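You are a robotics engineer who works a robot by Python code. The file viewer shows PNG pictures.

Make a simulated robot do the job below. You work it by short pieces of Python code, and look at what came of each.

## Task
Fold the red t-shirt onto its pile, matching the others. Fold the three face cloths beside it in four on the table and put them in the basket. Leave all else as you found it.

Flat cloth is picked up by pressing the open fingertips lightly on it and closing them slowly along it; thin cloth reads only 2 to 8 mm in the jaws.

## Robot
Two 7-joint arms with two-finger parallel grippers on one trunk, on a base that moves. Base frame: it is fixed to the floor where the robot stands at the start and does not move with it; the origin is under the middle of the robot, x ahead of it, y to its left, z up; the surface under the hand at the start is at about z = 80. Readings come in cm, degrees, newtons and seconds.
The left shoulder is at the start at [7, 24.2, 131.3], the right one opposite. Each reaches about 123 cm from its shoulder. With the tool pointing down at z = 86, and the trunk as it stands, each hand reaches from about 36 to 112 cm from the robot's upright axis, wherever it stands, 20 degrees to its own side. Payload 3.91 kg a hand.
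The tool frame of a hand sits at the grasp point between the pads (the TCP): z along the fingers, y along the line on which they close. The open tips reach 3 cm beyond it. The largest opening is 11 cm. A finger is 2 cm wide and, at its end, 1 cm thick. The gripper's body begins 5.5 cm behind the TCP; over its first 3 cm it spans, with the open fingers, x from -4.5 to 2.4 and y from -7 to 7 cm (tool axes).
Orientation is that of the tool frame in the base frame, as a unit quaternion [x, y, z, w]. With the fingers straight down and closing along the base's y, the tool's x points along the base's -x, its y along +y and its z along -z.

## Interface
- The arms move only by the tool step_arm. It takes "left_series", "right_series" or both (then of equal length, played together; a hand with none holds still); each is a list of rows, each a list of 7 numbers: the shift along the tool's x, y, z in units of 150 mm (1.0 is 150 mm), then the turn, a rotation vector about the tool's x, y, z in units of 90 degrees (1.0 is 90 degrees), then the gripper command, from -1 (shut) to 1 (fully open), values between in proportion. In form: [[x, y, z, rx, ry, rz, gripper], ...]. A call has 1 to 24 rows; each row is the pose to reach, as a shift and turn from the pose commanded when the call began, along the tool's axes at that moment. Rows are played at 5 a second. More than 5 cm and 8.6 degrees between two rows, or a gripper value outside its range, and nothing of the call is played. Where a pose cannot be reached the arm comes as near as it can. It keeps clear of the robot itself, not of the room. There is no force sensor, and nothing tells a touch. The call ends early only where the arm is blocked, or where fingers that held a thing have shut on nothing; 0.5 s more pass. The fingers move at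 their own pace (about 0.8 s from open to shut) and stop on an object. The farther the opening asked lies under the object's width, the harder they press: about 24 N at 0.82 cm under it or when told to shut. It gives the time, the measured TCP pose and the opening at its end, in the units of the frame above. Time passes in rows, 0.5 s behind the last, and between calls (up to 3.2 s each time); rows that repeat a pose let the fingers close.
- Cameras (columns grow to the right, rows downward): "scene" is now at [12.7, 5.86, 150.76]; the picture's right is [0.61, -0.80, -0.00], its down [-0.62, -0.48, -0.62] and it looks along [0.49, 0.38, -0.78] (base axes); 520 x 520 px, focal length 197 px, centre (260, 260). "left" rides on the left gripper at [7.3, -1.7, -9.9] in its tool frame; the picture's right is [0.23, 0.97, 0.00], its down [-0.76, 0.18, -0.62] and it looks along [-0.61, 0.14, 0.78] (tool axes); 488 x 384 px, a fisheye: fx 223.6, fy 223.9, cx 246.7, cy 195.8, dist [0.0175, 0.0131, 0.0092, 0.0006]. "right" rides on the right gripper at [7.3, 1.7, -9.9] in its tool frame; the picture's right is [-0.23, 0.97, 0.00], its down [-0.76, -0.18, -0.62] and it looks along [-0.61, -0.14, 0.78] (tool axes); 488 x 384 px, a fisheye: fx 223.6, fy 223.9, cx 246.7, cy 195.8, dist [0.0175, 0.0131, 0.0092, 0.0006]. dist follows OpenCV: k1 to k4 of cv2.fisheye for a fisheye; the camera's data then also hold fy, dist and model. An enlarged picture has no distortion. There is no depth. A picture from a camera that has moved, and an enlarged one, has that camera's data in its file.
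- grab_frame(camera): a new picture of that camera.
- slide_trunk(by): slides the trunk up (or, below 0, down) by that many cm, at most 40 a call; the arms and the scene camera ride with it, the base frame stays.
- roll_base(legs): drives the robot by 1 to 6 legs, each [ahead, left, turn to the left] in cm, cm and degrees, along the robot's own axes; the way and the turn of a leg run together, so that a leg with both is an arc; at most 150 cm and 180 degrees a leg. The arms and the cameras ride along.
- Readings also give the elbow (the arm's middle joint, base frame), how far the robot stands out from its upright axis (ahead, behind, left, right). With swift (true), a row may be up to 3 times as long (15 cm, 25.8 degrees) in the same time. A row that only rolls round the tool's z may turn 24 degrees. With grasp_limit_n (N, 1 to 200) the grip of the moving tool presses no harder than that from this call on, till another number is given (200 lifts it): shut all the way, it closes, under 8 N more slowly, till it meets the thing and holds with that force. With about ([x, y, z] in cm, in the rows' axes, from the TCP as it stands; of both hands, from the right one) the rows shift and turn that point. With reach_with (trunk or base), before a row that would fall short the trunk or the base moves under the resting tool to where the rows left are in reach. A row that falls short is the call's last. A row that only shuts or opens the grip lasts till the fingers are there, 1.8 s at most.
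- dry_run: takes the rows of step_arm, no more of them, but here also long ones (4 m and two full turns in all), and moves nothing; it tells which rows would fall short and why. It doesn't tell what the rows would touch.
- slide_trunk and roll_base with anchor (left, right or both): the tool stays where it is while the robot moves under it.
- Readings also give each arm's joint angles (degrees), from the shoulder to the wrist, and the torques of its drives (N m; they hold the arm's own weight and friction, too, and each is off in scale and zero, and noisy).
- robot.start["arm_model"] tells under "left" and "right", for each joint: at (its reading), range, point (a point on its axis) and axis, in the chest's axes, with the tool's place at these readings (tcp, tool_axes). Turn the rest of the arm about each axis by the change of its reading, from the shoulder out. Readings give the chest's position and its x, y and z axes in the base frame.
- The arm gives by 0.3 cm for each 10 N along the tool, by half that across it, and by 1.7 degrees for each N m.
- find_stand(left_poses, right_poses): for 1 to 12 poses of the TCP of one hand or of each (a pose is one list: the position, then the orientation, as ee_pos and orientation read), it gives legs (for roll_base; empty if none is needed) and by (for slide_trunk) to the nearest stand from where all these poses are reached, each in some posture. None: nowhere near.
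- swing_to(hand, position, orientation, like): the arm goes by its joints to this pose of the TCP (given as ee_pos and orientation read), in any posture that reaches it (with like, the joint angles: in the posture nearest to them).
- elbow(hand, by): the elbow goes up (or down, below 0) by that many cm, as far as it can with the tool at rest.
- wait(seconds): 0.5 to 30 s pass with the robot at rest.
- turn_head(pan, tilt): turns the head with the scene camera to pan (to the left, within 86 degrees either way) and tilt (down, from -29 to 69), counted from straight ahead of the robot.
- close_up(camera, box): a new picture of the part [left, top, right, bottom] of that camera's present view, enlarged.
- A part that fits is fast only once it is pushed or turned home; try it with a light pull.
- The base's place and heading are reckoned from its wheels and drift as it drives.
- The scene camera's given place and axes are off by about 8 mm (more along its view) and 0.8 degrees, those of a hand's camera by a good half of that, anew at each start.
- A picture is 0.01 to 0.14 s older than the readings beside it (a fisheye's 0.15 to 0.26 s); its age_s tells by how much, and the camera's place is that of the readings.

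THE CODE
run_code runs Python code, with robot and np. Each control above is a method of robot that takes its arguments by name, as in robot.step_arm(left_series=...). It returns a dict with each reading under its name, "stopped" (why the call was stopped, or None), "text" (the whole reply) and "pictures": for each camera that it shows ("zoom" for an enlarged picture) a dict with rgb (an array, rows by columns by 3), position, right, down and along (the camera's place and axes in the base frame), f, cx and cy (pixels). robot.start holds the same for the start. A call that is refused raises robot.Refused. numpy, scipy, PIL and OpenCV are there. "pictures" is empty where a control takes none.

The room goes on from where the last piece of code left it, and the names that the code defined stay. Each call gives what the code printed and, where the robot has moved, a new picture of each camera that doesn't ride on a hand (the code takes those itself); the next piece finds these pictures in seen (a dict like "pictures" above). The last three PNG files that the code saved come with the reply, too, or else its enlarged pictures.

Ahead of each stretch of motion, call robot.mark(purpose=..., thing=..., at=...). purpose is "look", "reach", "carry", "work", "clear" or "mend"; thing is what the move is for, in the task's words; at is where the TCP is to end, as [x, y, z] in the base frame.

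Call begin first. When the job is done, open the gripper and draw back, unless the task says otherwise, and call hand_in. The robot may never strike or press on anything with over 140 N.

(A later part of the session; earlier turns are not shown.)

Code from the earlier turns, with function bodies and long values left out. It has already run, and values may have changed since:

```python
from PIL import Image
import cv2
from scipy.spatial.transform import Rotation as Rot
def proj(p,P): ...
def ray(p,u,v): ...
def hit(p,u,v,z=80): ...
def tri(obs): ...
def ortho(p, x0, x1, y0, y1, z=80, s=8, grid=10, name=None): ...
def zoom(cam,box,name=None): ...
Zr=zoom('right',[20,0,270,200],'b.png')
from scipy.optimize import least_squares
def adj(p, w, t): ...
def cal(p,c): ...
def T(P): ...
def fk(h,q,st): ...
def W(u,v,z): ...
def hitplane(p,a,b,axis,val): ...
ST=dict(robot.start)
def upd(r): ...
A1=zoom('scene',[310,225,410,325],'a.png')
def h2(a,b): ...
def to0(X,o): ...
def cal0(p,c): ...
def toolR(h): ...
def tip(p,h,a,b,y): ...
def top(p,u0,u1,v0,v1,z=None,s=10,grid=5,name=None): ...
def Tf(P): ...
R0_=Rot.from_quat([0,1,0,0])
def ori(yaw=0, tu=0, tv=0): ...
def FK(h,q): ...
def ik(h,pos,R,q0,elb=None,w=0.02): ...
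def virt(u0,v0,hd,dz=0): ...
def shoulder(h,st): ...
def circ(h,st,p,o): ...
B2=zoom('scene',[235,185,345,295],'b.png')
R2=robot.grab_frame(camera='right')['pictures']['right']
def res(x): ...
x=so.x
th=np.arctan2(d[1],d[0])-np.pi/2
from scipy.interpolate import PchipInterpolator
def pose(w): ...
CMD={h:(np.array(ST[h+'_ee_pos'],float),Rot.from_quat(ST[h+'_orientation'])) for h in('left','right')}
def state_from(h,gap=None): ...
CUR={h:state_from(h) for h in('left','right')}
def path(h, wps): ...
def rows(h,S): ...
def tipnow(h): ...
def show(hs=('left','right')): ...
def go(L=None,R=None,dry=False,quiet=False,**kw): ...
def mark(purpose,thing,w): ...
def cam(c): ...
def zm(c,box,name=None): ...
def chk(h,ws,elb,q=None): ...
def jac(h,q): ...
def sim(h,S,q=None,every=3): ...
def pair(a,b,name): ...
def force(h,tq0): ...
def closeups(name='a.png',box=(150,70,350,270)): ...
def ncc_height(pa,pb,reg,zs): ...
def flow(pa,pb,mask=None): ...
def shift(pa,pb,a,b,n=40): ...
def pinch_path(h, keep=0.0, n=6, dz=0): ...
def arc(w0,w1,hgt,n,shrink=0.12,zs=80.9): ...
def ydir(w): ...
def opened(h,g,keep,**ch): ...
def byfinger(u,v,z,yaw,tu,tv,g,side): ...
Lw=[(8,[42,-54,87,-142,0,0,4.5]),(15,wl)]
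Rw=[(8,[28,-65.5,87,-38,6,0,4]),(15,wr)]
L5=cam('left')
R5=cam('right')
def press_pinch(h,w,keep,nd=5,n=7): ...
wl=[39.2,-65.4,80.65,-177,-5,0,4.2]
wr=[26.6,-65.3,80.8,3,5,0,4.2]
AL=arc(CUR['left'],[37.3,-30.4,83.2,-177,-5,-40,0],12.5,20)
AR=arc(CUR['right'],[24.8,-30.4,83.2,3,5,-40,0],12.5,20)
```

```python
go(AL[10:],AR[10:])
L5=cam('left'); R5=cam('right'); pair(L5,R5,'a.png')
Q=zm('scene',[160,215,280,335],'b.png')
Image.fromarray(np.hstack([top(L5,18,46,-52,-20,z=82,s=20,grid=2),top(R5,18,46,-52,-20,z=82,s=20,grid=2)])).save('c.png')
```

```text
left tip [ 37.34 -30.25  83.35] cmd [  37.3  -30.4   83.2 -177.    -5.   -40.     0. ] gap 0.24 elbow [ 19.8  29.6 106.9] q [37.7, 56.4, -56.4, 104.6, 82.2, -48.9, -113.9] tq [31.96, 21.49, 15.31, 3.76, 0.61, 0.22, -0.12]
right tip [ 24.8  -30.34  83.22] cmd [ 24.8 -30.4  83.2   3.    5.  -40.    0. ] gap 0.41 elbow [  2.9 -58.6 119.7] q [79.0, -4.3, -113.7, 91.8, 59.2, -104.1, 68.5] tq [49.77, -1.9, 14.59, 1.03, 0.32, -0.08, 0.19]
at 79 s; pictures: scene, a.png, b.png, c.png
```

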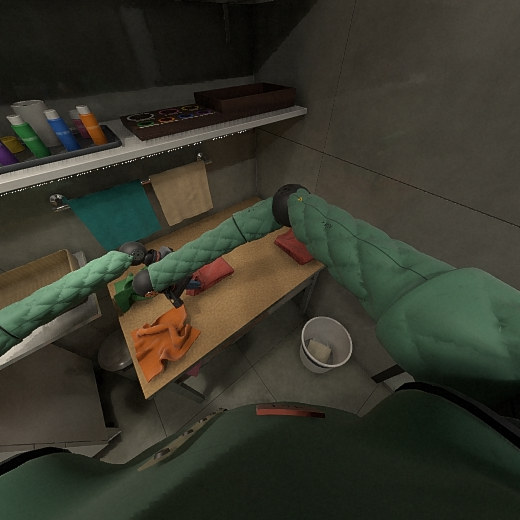

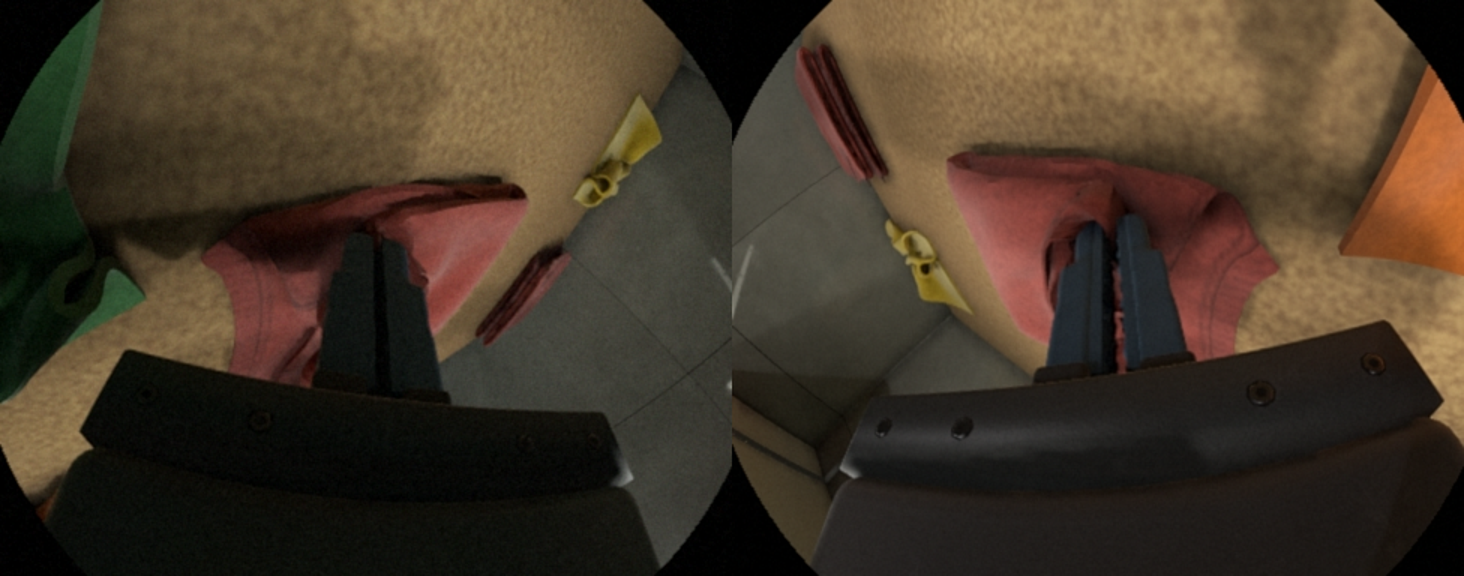

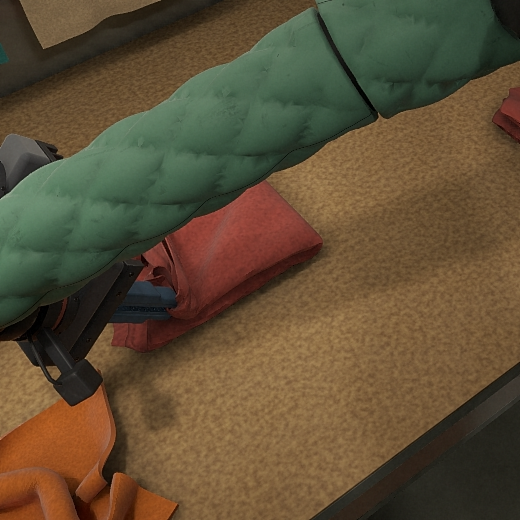

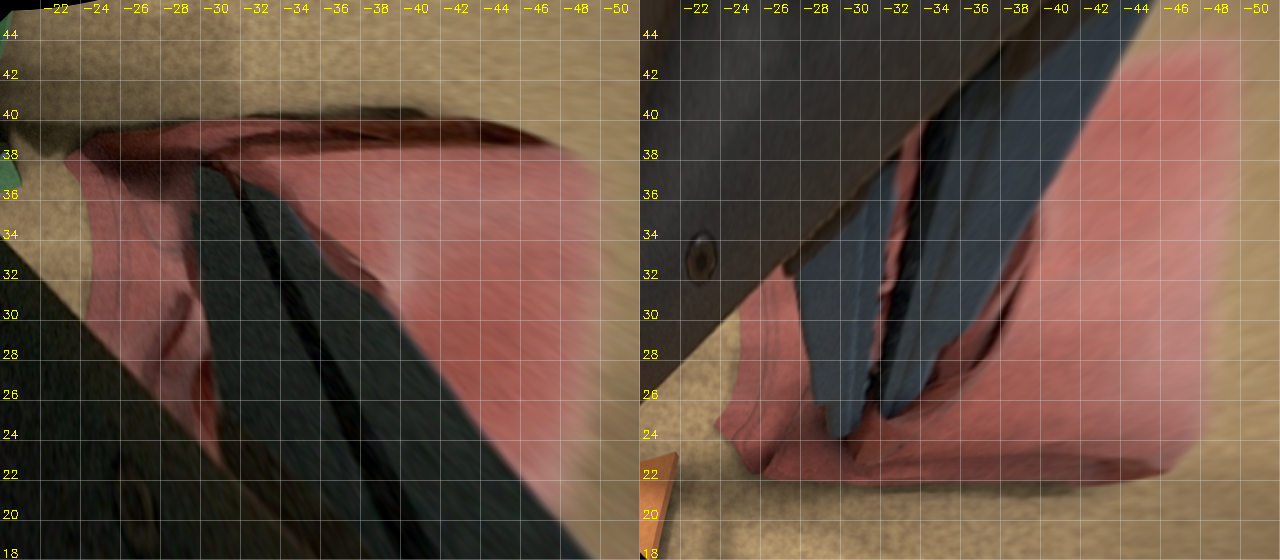

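```python
Lw=[(5,byfinger(37.3,-29.7,83.3,-177,-5,-16,5.5,-1))]; Rw=[(5,byfinger(24.8,-29.7,83.3,3,5,-16,5.5,+1))]
mark('clear','red t-shirt, hem',Lw[-1][1])
go(Lw,Rw)
L5=cam('left'); R5=cam('right'); pair(L5,R5,'a.png')
Q=zm('scene',[160,215,280,335],'b.png')
Image.fromarray(np.hstack([top(L5,18,46,-52,-20,z=82.5,s=20,grid=2),top(R5,18,46,-52,-20,z=82.5,s=20,grid=2)])).save('c.png')
```

```text
left tip [ 37.49 -32.25  84.21] cmd [  37.48  -32.34   84.04 -177.     -5.    -16.      5.5 ] gap 5.51 elbow [ 24.4  22.  108.2] q [49.2, 49.8, -63.8, 102.3, 72.1, -73.9, -100.4] tq [37.03, 15.02, 16.25, 3.59, 0.64, 0.03, -0.17]
right tip [ 24.88 -32.37  84.13] cmd [ 24.91 -32.34  84.07   3.     5.   -16.     5.5 ] gap 5.51 elbow [ -2.6 -67.9 118.3] q [77.0, 7.3, -104.8, 98.4, 62.2, -88.2, 62.6] tq [51.13, -2.93, 15.56, 2.94, 0.36, 0.34, 0.3]
at 81 s; pictures: scene, a.png, b.png, c.png
```

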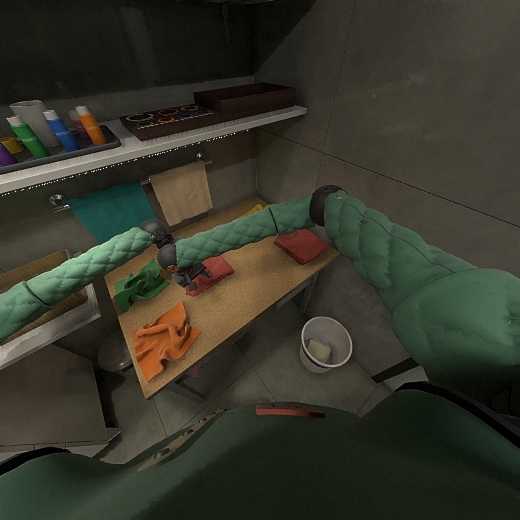

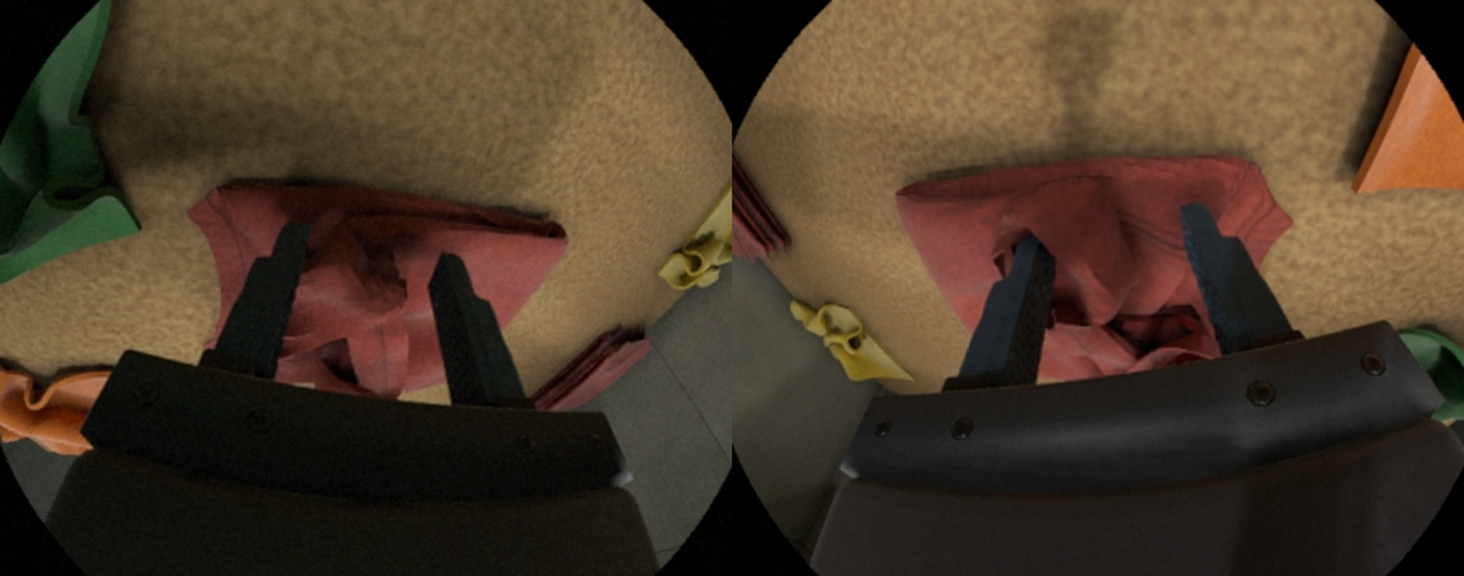

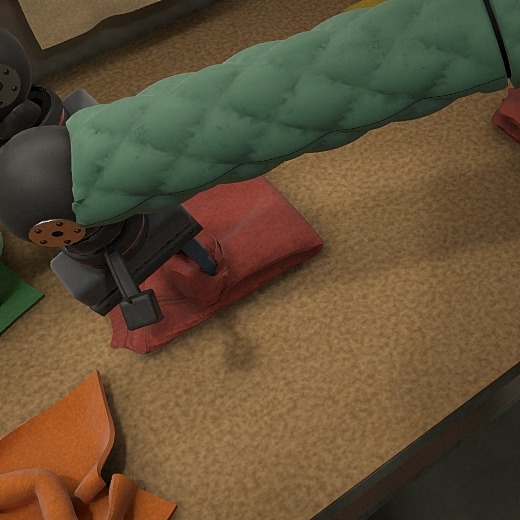

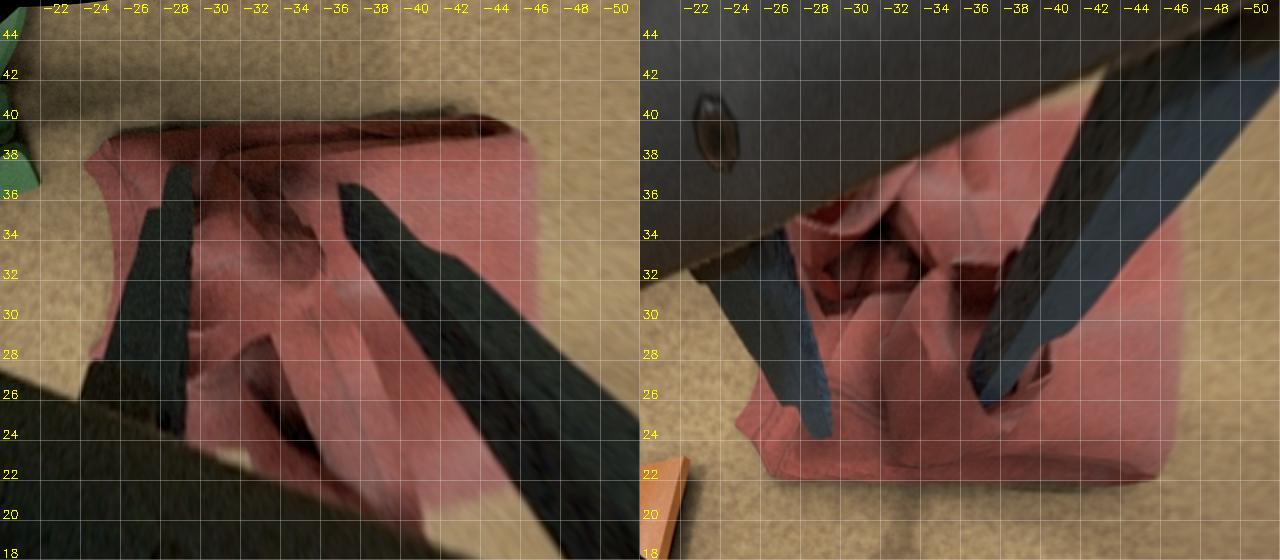

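```python
a,b=closeups('a.png',box=(150,90,350,290))
Q2=zm('scene',[185,255,235,305],'b.png')
```

```text
at 81 s; pictures: a.png, b.png
```

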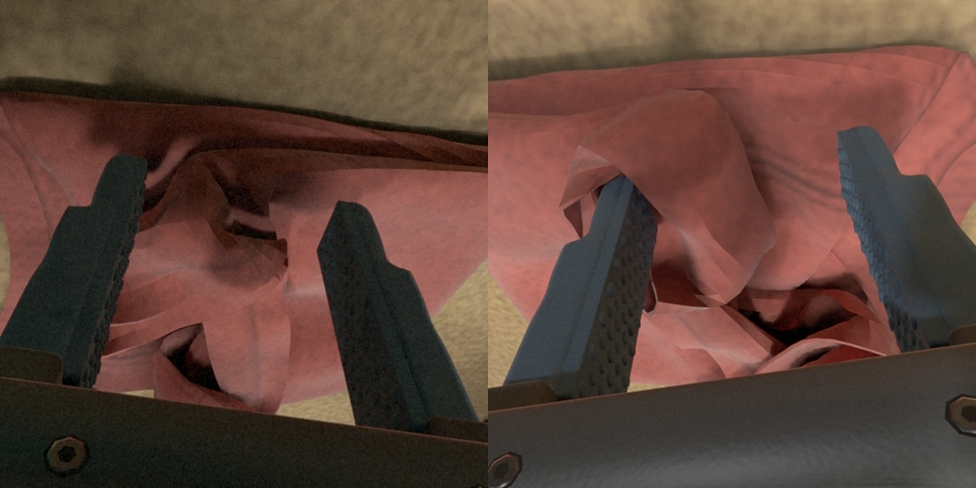

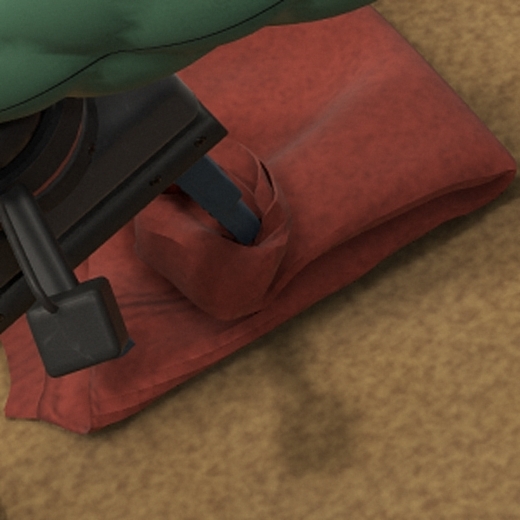

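```python
Lw=[(4,byfinger(37.0,-37.2,83.5,-177,-5,4,5.0,+1)),(7,byfinger(37.0,-33,83.0,-177,-5,8,4,+1)),(13,byfinger(37.0,-24.6,82.7,-177,-5,8,2.5,+1)),(16,byfinger(38,-24,87,-177,-8,4,2.5,+1))]
Rw=[(4,byfinger(24.9,-34.5,84.6,3,5,4,5.0,-1)),(7,byfinger(24.8,-32,84.0,3,5,8,4,-1)),(13,byfinger(24.6,-24.6,83.2,3,5,8,2.5,-1)),(16,byfinger(23.6,-24,87,3,8,4,2.5,-1))]
go(Lw,Rw,dry=True)
mark('work','red t-shirt, smooth the hem',Lw[-1][1])
go(Lw,Rw)
L5=cam('left'); R5=cam('right'); pair(L5,R5,'a.png')
Q=zm('scene',[160,215,280,335],'b.png')
Image.fromarray(np.hstack([top(L5,18,46,-52,-20,z=82.5,s=20,grid=2),top(R5,18,46,-52,-20,z=82.5,s=20,grid=2)])).save('c.png')
```

```text
left max step 2.0 cm 6.7 deg, rows 16
right max step 1.8 cm 6.7 deg, rows 16
every row is in reach
left tip [ 37.92 -22.6   87.22] cmd [  37.94  -22.76   87.1  -177.     -8.      4.      2.5 ] gap 2.41 elbow [ 25.6  24.  112.7] q [55.3, 53.7, -68.6, 103.6, 75.4, -92.8, -99.7] tq [36.81, 14.16, 15.87, 1.67, 0.58, -0.5, -0.17]
right tip [ 23.47 -22.73  87.1 ] cmd [ 23.53 -22.75  87.08   3.     8.     4.     2.5 ] gap 2.62 elbow [ -3.7 -68.1 115.1] q [73.1, 8.1, -97.9, 103.2, 64.9, -77.0, 64.0] tq [49.69, -1.89, 15.76, 3.82, 0.62, 0.61, 0.19]
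at 84 s; pictures: scene, a.png, b.png, c.png
```

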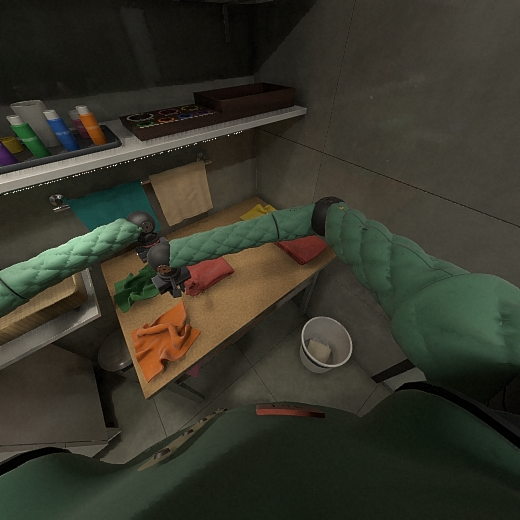

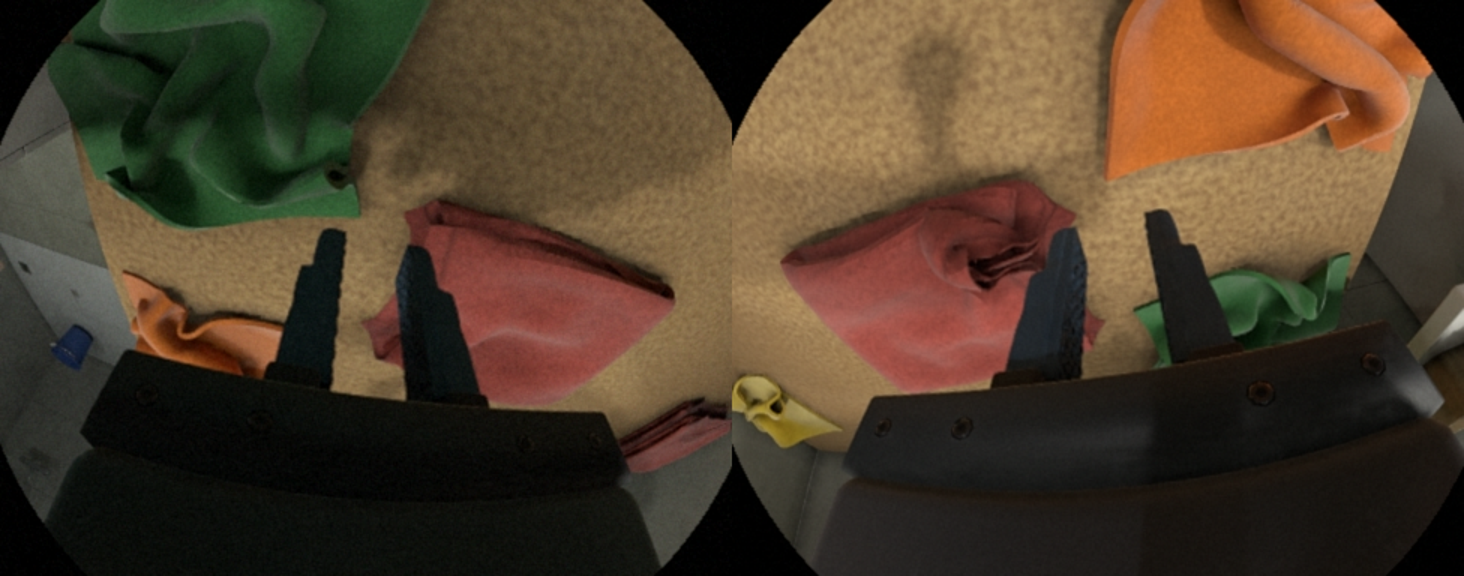

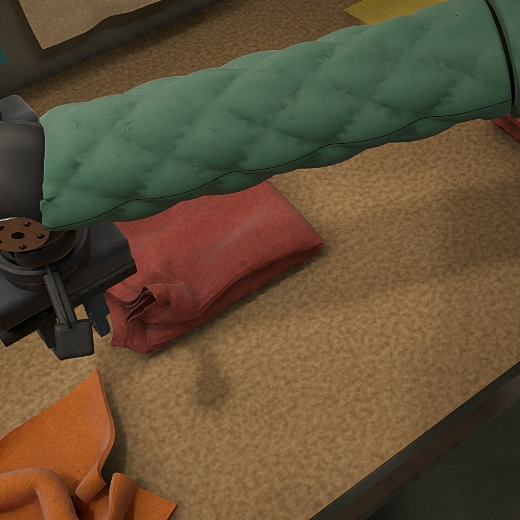

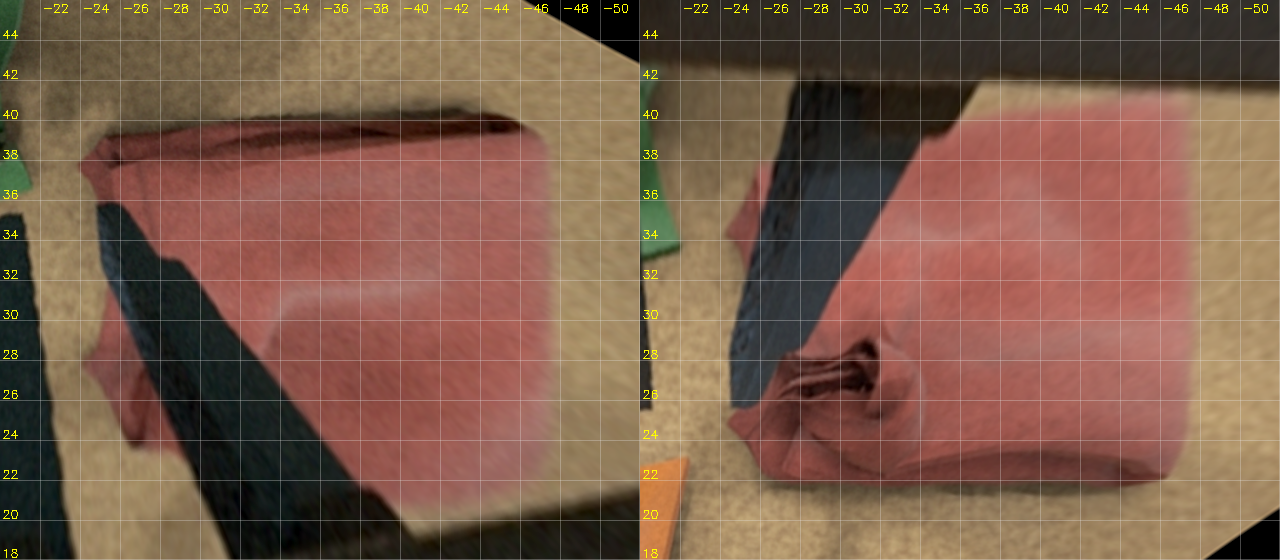

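```python
a=zm('right',[110,100,250,240]); Image.fromarray(np.clip(255*(a['rgb']/255.)**.7,0,255).astype(np.uint8)).resize((900,900),Image.BICUBIC).save('a.png')
Q2=zm('scene',[180,268,215,303]); Image.fromarray(np.clip(255*(Q2['rgb']/255.)**.7,0,255).astype(np.uint8)).resize((900,900),Image.BICUBIC).save('b.png')
```

```text
at 84 s; pictures: a.png, b.png
```

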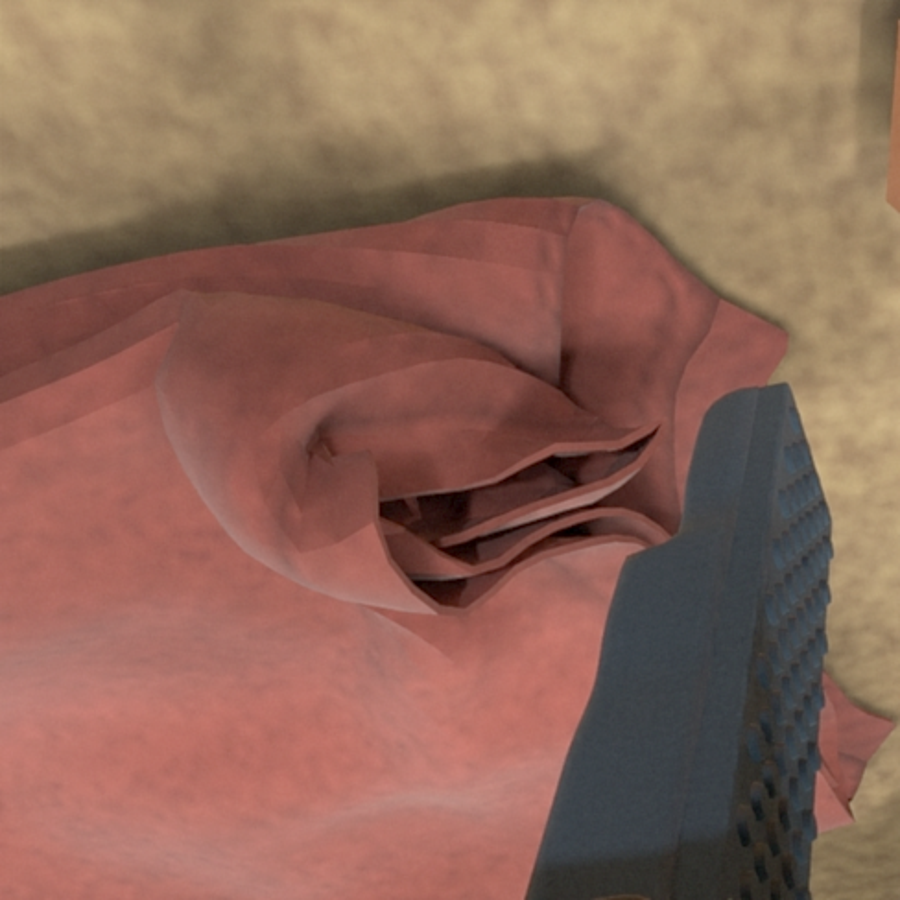

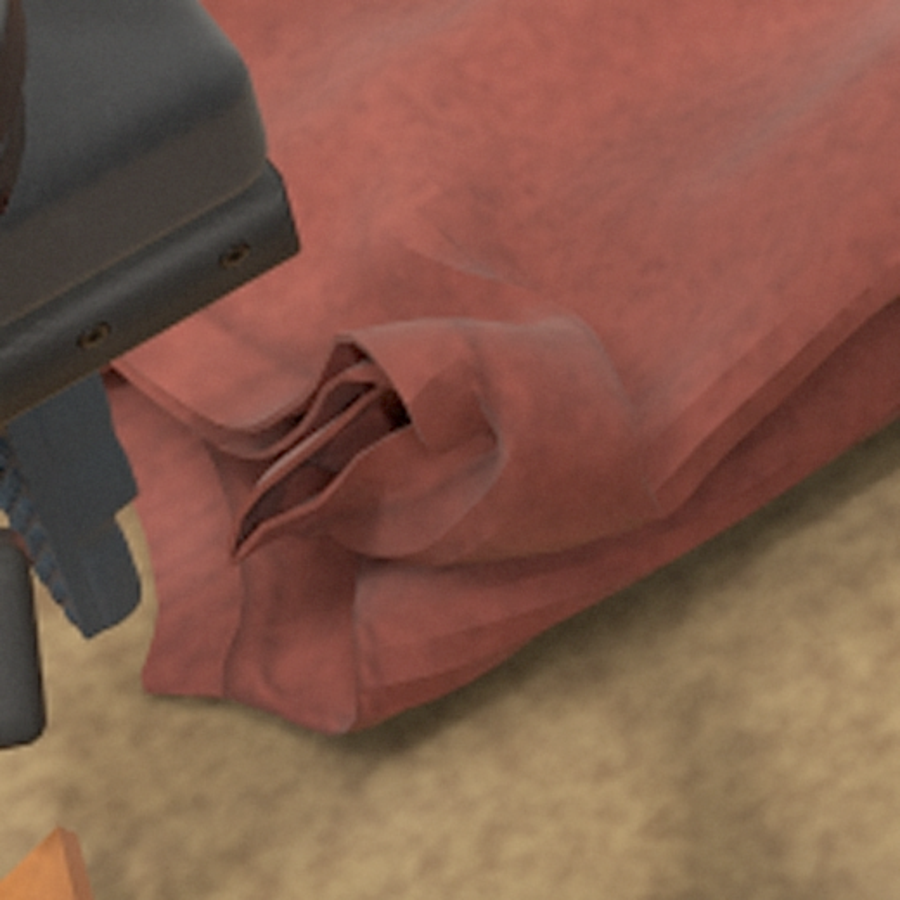

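```python
for n,(p,q) in dict(tip=((657,428),(233,557)),inner=((455,612),(338,337)),kink=((185,293),(660,515)),mid=((378,502),(410,420)),collar=((785,335),(143,690)),dent=((320,440),(497,440))).items():
    X,e=tri([(a,p[0]*488/900,p[1]*488/900),(Q2,q[0]*520/900,q[1]*520/900)]); print(n,T(X),e)
```

```text
tip [ 25.1 -26.4  83.8] [array([ 0. , -1.4]), array([-0.4, -1.3])]
inner [ 25.7 -29.3  86.4] [array([0.5, 1.3]), array([0.8, 1.1])]
kink [ 22.1 -32.1  83. ] [array([-0. , -0.5]), array([-0.1, -0.4])]
mid [ 23.7 -29.4  86.3] [array([-0.1, -0.1]), array([-0.1,  0. ])]
collar [ 25.1 -24.4  82. ] [array([ 1.6, -1.8]), array([ 1. , -2.4])]
dent [ 23.6 -30.5  84.9] [array([-0. ,  0.4]), array([0.1, 0.4])]
at 84 s; pictures: none, as the robot has not moved
```

```python
Lw=[(6,[42,-36,89,-177,-18,0,4]),(12,[41,-45,88,-177,-28,0,5])]
Rw=[(3,[26,-27,89,3,6,0,1.2]),(6,[29,-34,86.5,3,5,0,0.5]),(8,[28.8,-33.8,83.5,3,5,0,0.5]),(12,[25,-29.3,83.2,3,5,0,0.5]),(16,[21.3,-24.8,82.7,3,5,0,0.5]),(19,[20,-25.5,87,3,5,0,0.5])]
go(Lw,Rw,dry=True)
mark('mend','red t-shirt, near hem corner',Rw[-1][1])
go(Lw,Rw)
L5=cam('left'); R5=cam('right'); pair(L5,R5,'a.png')
Q=zm('scene',[170,235,250,315],'b.png')
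Image.fromarray(np.hstack([top(L5,18,46,-52,-20,z=82.5,s=20,grid=2),top(R5,18,46,-52,-20,z=82.5,s=20,grid=2)])).save('c.png')
```

```text
left max step 2.8 cm 1.9 deg, rows 19
right max step 3.4 cm 2.1 deg, rows 19
every row is in reach
left tip [ 41.07 -44.84  88.13] cmd [  41.  -45.   88. -177.  -28.    0.    5.] gap 4.83 elbow [ 28.4   0.9 109.2] q [61.4, 28.8, -65.8, 71.6, 89.6, -99.9, -106.4] tq [51.13, 5.95, 14.56, 3.54, 0.91, -0.56, -0.1]
right tip [ 19.93 -25.52  87.04] cmd [ 20.  -25.5  87.    3.    5.    0.    0.5] gap 0.41 elbow [ -4.9 -69.7 115.6] q [73.6, 10.3, -99.0, 106.9, 65.6, -81.7, 65.7] tq [49.65, -1.51, 15.93, 3.16, 0.67, 0.45, 0.16]
at 89 s; pictures: scene, a.png, b.png, c.png
```

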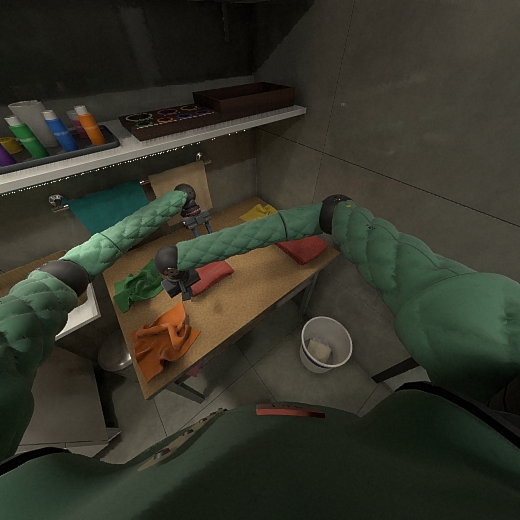

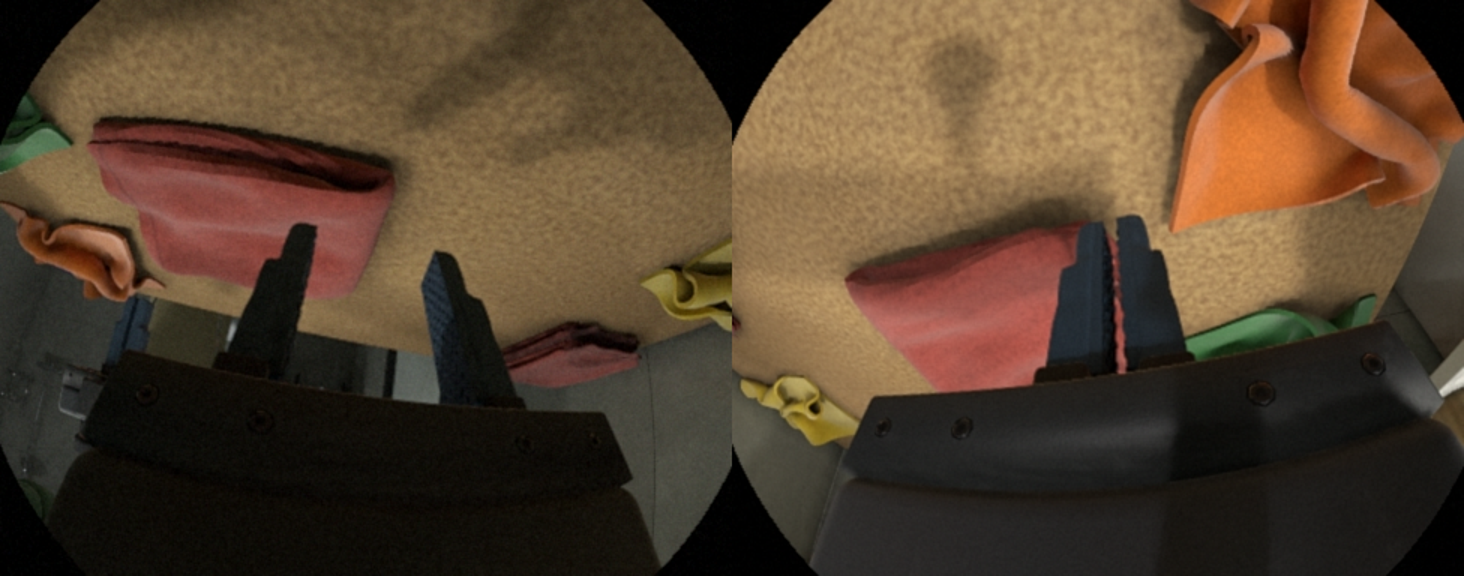

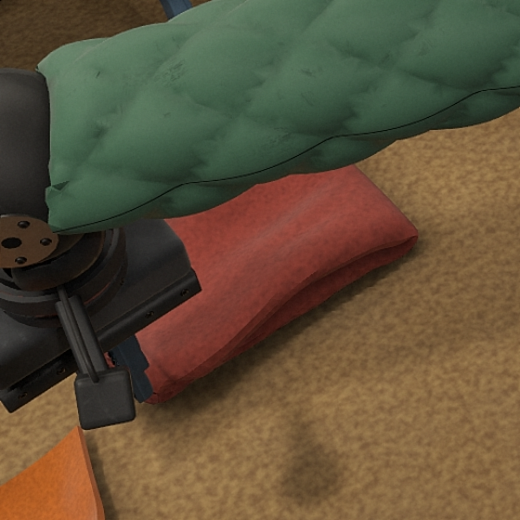

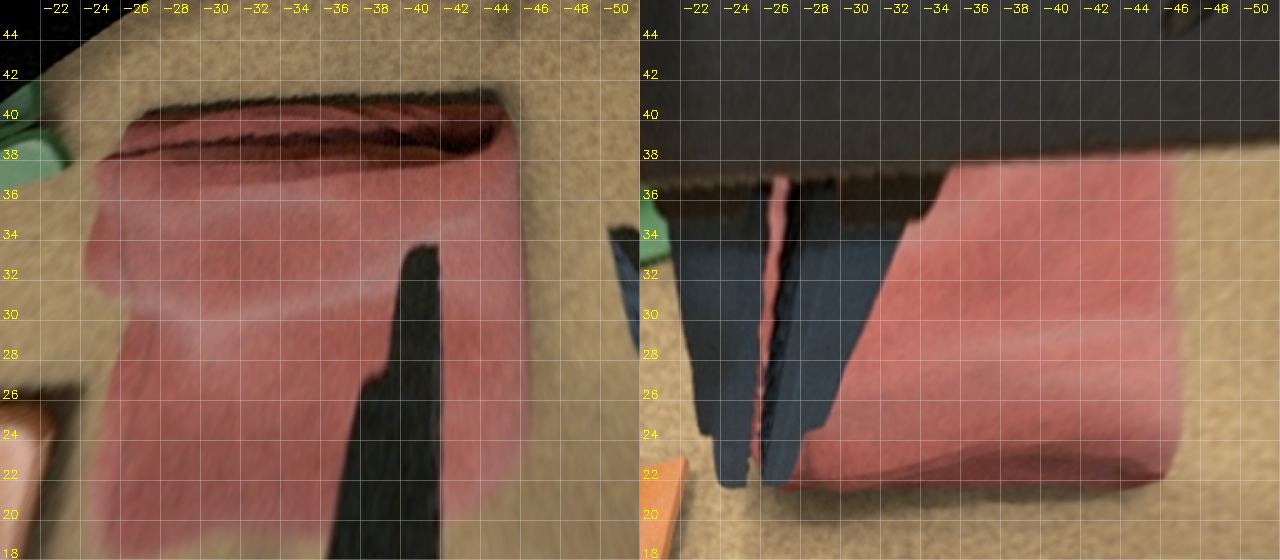

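```python
Qc=zm('scene',[160,245,220,305],'a.png')
R=toolR('right'); p0=np.array(ST['right_ee_pos'])
im=Qc['rgb'].copy()
for xx in (6,8,10,12):
    for zz in (-8,-10,-12,-14):
        a,b=proj(Qc,p0+R@[xx,1.7,zz]); cv2.circle(im,(int(a),int(b)),2,(255,255,0) if xx!=10 else (0,255,255),-1)
Image.fromarray(np.clip(255*(im/255.)**.7,0,255).astype(np.uint8)).resize((900,900),Image.BICUBIC).save('a.png')
# wall: vertical tile joint seen from three stands
ODO0=x[19:22].copy(); ODO1=x[22:25].copy()
def calS(p,c,o):
    q=cal(p,c); Rz=Rot.from_euler('z',-o[2],degrees=True).as_matrix()
    for k in('right','down','along'): q[k]=Rz@q[k]
    q['position']=Rz@(q['position']-[o[0],o[1],0]); return q
views=[(calS(A1,'scene',ODO1),[(456,0),(344,173)]),(cal(B2,'scene'),[(385,0),(341,210)]),(calS(Zr,'right',ODO0),[(320,409),(233,487)]),(cal(R2,'right'),[h2(75,425),h2(0,516)])]
for vv in (-93.5,-94.5,-95.5,-96.5,-97.5): print(vv,[[T(hitplane(p,a,b,'v',vv))[0] for a,b in l] for p,l in views])
```

```text
-93.5 [[np.float64(21.7), np.float64(21.7)], [np.float64(22.1), np.float64(21.9)], [np.float64(23.0), np.float64(23.1)], [np.float64(23.5), np.float64(23.3)]]
-94.5 [[np.float64(22.6), np.float64(22.6)], [np.float64(22.8), np.float64(22.6)], [np.float64(23.0), np.float64(23.1)], [np.float64(23.3), np.float64(23.0)]]
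-95.5 [[np.float64(23.5), np.float64(23.5)], [np.float64(23.5), np.float64(23.3)], [np.float64(23.0), np.float64(23.1)], [np.float64(23.0), np.float64(22.7)]]
-96.5 [[np.float64(24.4), np.float64(24.4)], [np.float64(24.1), np.float64(24.0)], [np.float64(22.9), np.float64(23.1)], [np.float64(22.7), np.float64(22.5)]]
-97.5 [[np.float64(25.3), np.float64(25.2)], [np.float64(24.8), np.float64(24.7)], [np.float64(22.9), np.float64(23.0)], [np.float64(22.4), np.float64(22.2)]]
at 89 s; pictures: a.png
```

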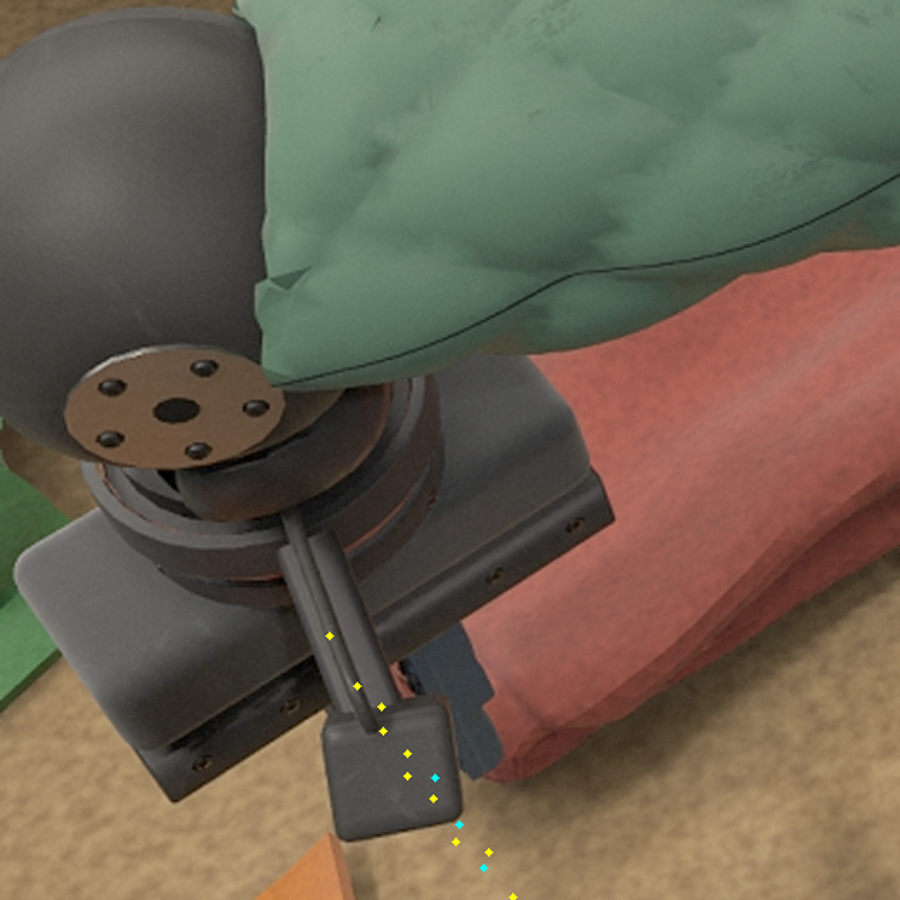

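```python
def ang_of(R,guess):
    s=least_squares(lambda a:(ori(*a)*R.inv()).as_rotvec(),guess); return s.x
def duo(cu,cv,z,psi,al,lam,half,g,yaw0):
    # a hand on a bar through (cu,cv); bar along +u at psi=0; al: fingers point forward (-v at psi=0); lam: wrist leans to the bar's + end
    ps=np.radians(psi); R=Rot.from_euler('z',th+ps)*Rot.from_euler('x',-al,degrees=True)*Rot.from_euler('y',lam,degrees=True)*Rot.from_euler('z',yaw0,degrees=True)*R0_
    return np.r_[cu+half*np.cos(ps),cv+half*np.sin(ps),z,ang_of(R,[psi+yaw0,0,0]),g]
def bar(keys_,hl=5.7,hr=-5.5):
    t=[k[0] for k in keys_]; Y=PchipInterpolator(t,np.array([k[1] for k in keys_],float),axis=0)(np.arange(t[0]+1,t[-1]+1))
    return np.array([duo(*y[:5],y[5],hl,y[7],-180) for y in Y]),np.array([duo(*y[:5],y[6],hr,y[7],0) for y in Y])
def sim2(h,S,q=None,every=4):
    import io,contextlib
    q=np.array(ST[h+'_joint angles'] if q is None else q,float)
    for k in range(0,len(S),every):
        with contextlib.redirect_stdout(io.StringIO()): q=sim(h,S[k:k+every],q)
        p,R,P=FK(h,q); w=S[min(k+every,len(S))-1]
        print('  ',h,min(k+every,len(S)),q.round(0),'err %.1f'%np.linalg.norm(p-pose(w)[0]),'elb',T(P[3]),'wrist',T(P[5]),'cam',T(p+R@[9.5,0,-10]))
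    return q
G=[31.2,-44.6,81.6,3,-12,24,8,4.6]
gl=duo(*G[:5],G[5],5.7,G[7],-180); gr=duo(*G[:5],G[6],-5.5,G[7],0); print(gl.round(1),gr.round(1))
ql=sim2('left',path('left',[(6,gl)]),every=6); qr=sim2('right',path('right',[(8,gr)]),every=8)
K=[(0,[31.1,-42.6,81.6,3,-12,24,8,0]),(5,[31,-39,91,3,0,24,8,0]),(10,[27,-38,101,8,15,26,10,0]),(16,[21,-53,105.5,45,25,30,14,0]),(23,[28,-75,105.5,85,30,33,18,0]),(27,[30,-81.4,104,90,32,33,18,0])]
CL,CR=bar(K); ql=sim2('left',CL,ql); qr=sim2('right',CR,qr)
K2=[(0,K[-1][1]),(3,[27,-81.4,101.5,90,33,33,18,0]),(9,[17,-81.4,93,90,38,33,18,0]),(15,[8.3,-81.4,86,90,42,33,18,0])]
DL,DR=bar(K2); ql=sim2('left',DL,ql); qr=sim2('right',DR,qr)
```

```text
[  36.9  -44.3   81.6 -174.4  -24.7   10.     4.6] [ 25.7 -44.9  81.6   3.8  -8.7  11.5   4.6]
   left 6 [  60.   27.  -72.   70.   84. -102. -102.] err 0.0 elb [ 27.6  -1.6 107.6] wrist [ 46.7 -47.4 101.1] cam [ 50.6 -45.1  88.8]
   right 8 [ 71.  21. -94.  88.  87. -79.  32.] err 0.0 elb [-12.1 -77.4 113.8] wrist [ 28.3 -49.8 103. ] cam [ 18.2 -48.1  94.8]
   left 4 [  59.   36.  -66.   84.   88.  -99. -101.] err 0.0 elb [ 28.5   7.7 109.5] wrist [ 46.4 -39.  108.9] cam [ 50.4 -38.7  96.4]
   left 8 [ 58.  43. -59.  95.  94. -94. -99.] err 0.0 elb [ 28.1  13.9 110.8] wrist [ 44.3 -33.1 117. ] cam [ 48.3 -35.3 104.7]
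   left 12 [ 54.  47. -54. 106.  94. -83. -87.] err 0.0 elb [ 26.8  18.  110.5] wrist [ 38.5 -29.5 121.2] cam [ 43.  -33.  109.4]
   left 16 [ 54.  41. -55. 116.  72. -70. -48.] err 0.0 elb [ 26.8  13.1 107.8] wrist [ 27.4 -34.8 122.3] cam [ 33.4 -37.  110.8]
   left 20 [ 55.  28. -58. 110.  45. -74. -18.] err 0.0 elb [ 26.2   0.7 104.7] wrist [ 21.6 -46.3 121.4] cam [ 28.6 -46.3 110.2]
   left 24 [ 58.  16. -61.  98.  30. -78.  -6.] err 0.0 elb [ 24.4 -10.8 104.9] wrist [ 20.  -58.1 120.7] cam [ 27.1 -56.5 109.8]
   left 27 [ 59.  11. -62.  91.  26. -76.  -4.] err 0.0 elb [ 23.1 -15.  105.2] wrist [ 20.  -63.1 119.1] cam [ 27.3 -61.  108.4]
   right 4 [ 77.  17. -96.  94.  84. -86.  44.] err 0.0 elb [ -7.8 -75.3 118.8] wrist [ 27.9 -41.1 111. ] cam [ 17.9 -40.7 102.6]
   right 8 [ 85.  14. -97. 100.  84. -96.  51.] err 0.0 elb [ -5.1 -74.1 125.7] wrist [ 26.  -35.4 119.3] cam [ 15.9 -37.1 111.1]
   right 12 [  91.   16.  -99.  108.   83. -103.   46.] err 0.0 elb [ -6.5 -76.  131.6] wrist [ 20.9 -34.9 123.9] cam [ 11.5 -39.8 116.3]
   right 16 [  97.   31. -105.  117.   69.  -96.   13.] err 0.0 elb [-17.4 -84.7 136.3] wrist [ 14.3 -47.5 125.3] cam [  8.4 -57.  118.4]
   right 20 [  99.   41. -109.  109.   59.  -76.  -23.] err 0.0 elb [-25.7 -88.8 136.9] wrist [ 15.5 -63.2 124.6] cam [ 14.6 -74.7 118.3]
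   right 24 [  98.   44. -110.   97.   60.  -60.  -48.] err 0.0 elb [-28.2 -89.8 135.9] wrist [ 18.3 -75.8 123.9] cam [ 20.6 -87.3 118. ]
   right 27 [  97.   44. -110.   92.   62.  -53.  -55.] err 0.0 elb [-28.4 -89.9 134.7] wrist [ 19.2 -80.8 122.3] cam [ 22.2 -92.1 116.4]
   left 4 [ 56.  10. -65.  93.  21. -77.  -0.] err 0.0 elb [ 21.5 -15.  102.7] wrist [ 15.2 -63.1 115.1] cam [ 22.8 -61.  104.6]
   left 8 [ 52.   9. -70.  96.  11. -78.   5.] err 0.0 elb [ 18.6 -15.2  99. ] wrist [  7.3 -63.1 108.5] cam [ 15.5 -61.   98.5]
   left 12 [ 48.   6. -75.  96.   3. -79.   9.] err 0.0 elb [ 15.6 -15.8  96. ] wrist [  0.4 -63.1 102.8] cam [  9.2 -61.   93.3]
   left 15 [ 46.   5. -79.  96.  -2. -80.  11.] err 0.0 elb [ 13.4 -16.4  94.1] wrist [ -4.2 -63.1  99.1] cam [  4.9 -61.   89.8]
   right 4 [  95.   48. -111.   97.   56.  -51.  -50.] err 0.0 elb [-32.4 -91.2 133. ] wrist [ 14.3 -80.8 118.3] cam [ 17.5 -92.1 112.5]
   right 8 [  90.   55. -111.  104.   43.  -47.  -42.] err 0.0 elb [-39.  -92.5 129.7] wrist [  6.2 -80.8 111.6] cam [  9.8 -92.1 106. ]
   right 12 [  84.   61. -112.  109.   31.  -43.  -35.] err 0.0 elb [-44.7 -92.7 126.8] wrist [ -0.8 -80.8 105.9] cam [  3.1 -92.1 100.5]
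   right 15 [  80.   65. -111.  111.   23.  -41.  -30.] err 0.0 elb [-48.4 -92.5 125.2] wrist [ -5.5 -80.8 102.1] cam [ -1.5 -92.1  96.9]
at 89 s; pictures: none, as the robot has not moved
```

```python
for ez in (98,90):
    q,e,P=ik('right',*CMD['right'],[40,10,-50,105,40,-110,50],W(-12,-58,ez)); print(ez,q.round(0),e,T(P[3]))
    qr=sim2('right',path('right',[(8,gr)]),q,every=8); qr=sim2('right',CR,qr); qr=sim2('right',DR,qr)
```

```text
98 [  47.    8.  -72.  107.   45. -106.   49.] 0.002395055728406421 [-13.6 -62.8  94.9]
   right 8 [  48.   16.  -62.   88.   63. -102.   26.] err 0.0 elb [-17.3 -69.8  97.2] wrist [ 28.3 -49.8 103. ] cam [ 18.2 -48.1  94.8]
   right 4 [  53.   12.  -65.   94.   60. -110.   36.] err 0.0 elb [-12.7 -68.2 100. ] wrist [ 27.9 -41.1 111. ] cam [ 17.9 -40.7 102.6]
   right 8 [  66.   13.  -76.  100.   68. -115.   46.] err 0.0 elb [ -7.8 -71.2 110.3] wrist [ 26.  -35.4 119.3] cam [ 15.9 -37.1 111.1]
   right 12 [  79.   17.  -86.  108.   73. -115.   43.] err 0.0 elb [ -7.6 -75.9 121.2] wrist [ 20.9 -34.9 123.9] cam [ 11.5 -39.8 116.3]
   right 16 [  86.   33.  -92.  117.   62. -106.    9.] err 0.0 elb [-18.5 -85.4 127.3] wrist [ 14.3 -47.5 125.3] cam [  8.4 -57.  118.4]
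   right 20 [ 88.  42. -95. 109.  54. -84. -28.] err 0.0 elb [-26.8 -89.5 129.4] wrist [ 15.5 -63.2 124.6] cam [ 14.6 -74.7 118.3]
   right 24 [ 88.  45. -95.  97.  56. -67. -52.] err 0.0 elb [-29.3 -90.3 129.4] wrist [ 18.3 -75.8 123.9] cam [ 20.6 -87.3 118. ]
   right 27 [ 87.  45. -95.  92.  57. -60. -60.] err 0.0 elb [-29.5 -90.4 128.5] wrist [ 19.2 -80.8 122.3] cam [ 22.2 -92.1 116.4]
   right 4 [ 84.  50. -96.  97.  53. -57. -56.] err 0.0 elb [-33.8 -91.4 126.9] wrist [ 14.3 -80.8 118.3] cam [ 17.5 -92.1 112.5]
   right 8 [ 79.  57. -97. 104.  43. -52. -49.] err 0.0 elb [-40.8 -92.2 124.3] wrist [  6.2 -80.8 111.6] cam [  9.8 -92.1 106. ]
   right 12 [ 73.  63. -97. 109.  33. -47. -42.] err 0.0 elb [-46.6 -92.2 122.4] wrist [ -0.8 -80.8 105.9] cam [  3.1 -92.1 100.5]
   right 15 [ 69.  66. -97. 111.  25. -43. -37.] err 0.0 elb [-50.4 -91.8 121.4] wrist [ -5.5 -80.8 102.1] cam [ -1.5 -92.1  96.9]
90 [  41.    6.  -66.  107.   39. -111.   43.] 0.0015396433427146794 [-15.8 -59.   91. ]
   right 8 [  43.   13.  -54.   88.   57. -107.   22.] err 0.0 elb [-18.1 -66.3  93.7] wrist [ 28.3 -49.8 103. ] cam [ 18.2 -48.1  94.8]
   right 4 [  48.   10.  -59.   94.   54. -115.   33.] err 0.0 elb [-13.5 -65.2  96.7] wrist [ 27.9 -41.1 111. ] cam [ 17.9 -40.7 102.6]
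   right 8 [  66.   13.  -76.  100.   68. -115.   46.] err 0.0 elb [ -7.8 -71.2 110.3] wrist [ 26.  -35.4 119.3] cam [ 15.9 -37.1 111.1]
   right 12 [  79.   17.  -86.  108.   73. -115.   43.] err 0.0 elb [ -7.6 -75.9 121.2] wrist [ 20.9 -34.9 123.9] cam [ 11.5 -39.8 116.3]
   right 16 [  86.   33.  -92.  117.   62. -106.    9.] err 0.0 elb [-18.5 -85.4 127.3] wrist [ 14.3 -47.5 125.3] cam [  8.4 -57.  118.4]
   right 20 [ 88.  42. -95. 109.  54. -84. -28.] err 0.0 elb [-26.8 -89.5 129.4] wrist [ 15.5 -63.2 124.6] cam [ 14.6 -74.7 118.3]
   right 24 [ 88.  45. -95.  97.  56. -67. -52.] err 0.0 elb [-29.3 -90.3 129.4] wrist [ 18.3 -75.8 123.9] cam [ 20.6 -87.3 118. ]
   right 27 [ 87.  45. -95.  92.  57. -60. -60.] err 0.0 elb [-29.5 -90.4 128.5] wrist [ 19.2 -80.8 122.3] cam [ 22.2 -92.1 116.4]
   right 4 [ 84.  50. -96.  97.  53. -57. -56.] err 0.0 elb [-33.8 -91.4 126.9] wrist [ 14.3 -80.8 118.3] cam [ 17.5 -92.1 112.5]
   right 8 [ 79.  57. -97. 104.  43. -52. -49.] err 0.0 elb [-40.8 -92.2 124.3] wrist [  6.2 -80.8 111.6] cam [  9.8 -92.1 106. ]
   right 12 [ 73.  63. -97. 109.  33. -47. -42.] err 0.0 elb [-46.6 -92.2 122.4] wrist [ -0.8 -80.8 105.9] cam [  3.1 -92.1 100.5]
   right 15 [ 69.  66. -97. 111.  25. -43. -37.] err 0.0 elb [-50.4 -91.8 121.4] wrist [ -5.5 -80.8 102.1] cam [ -1.5 -92.1  96.9]
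at 89 s; pictures: none, as the robot has not moved
```

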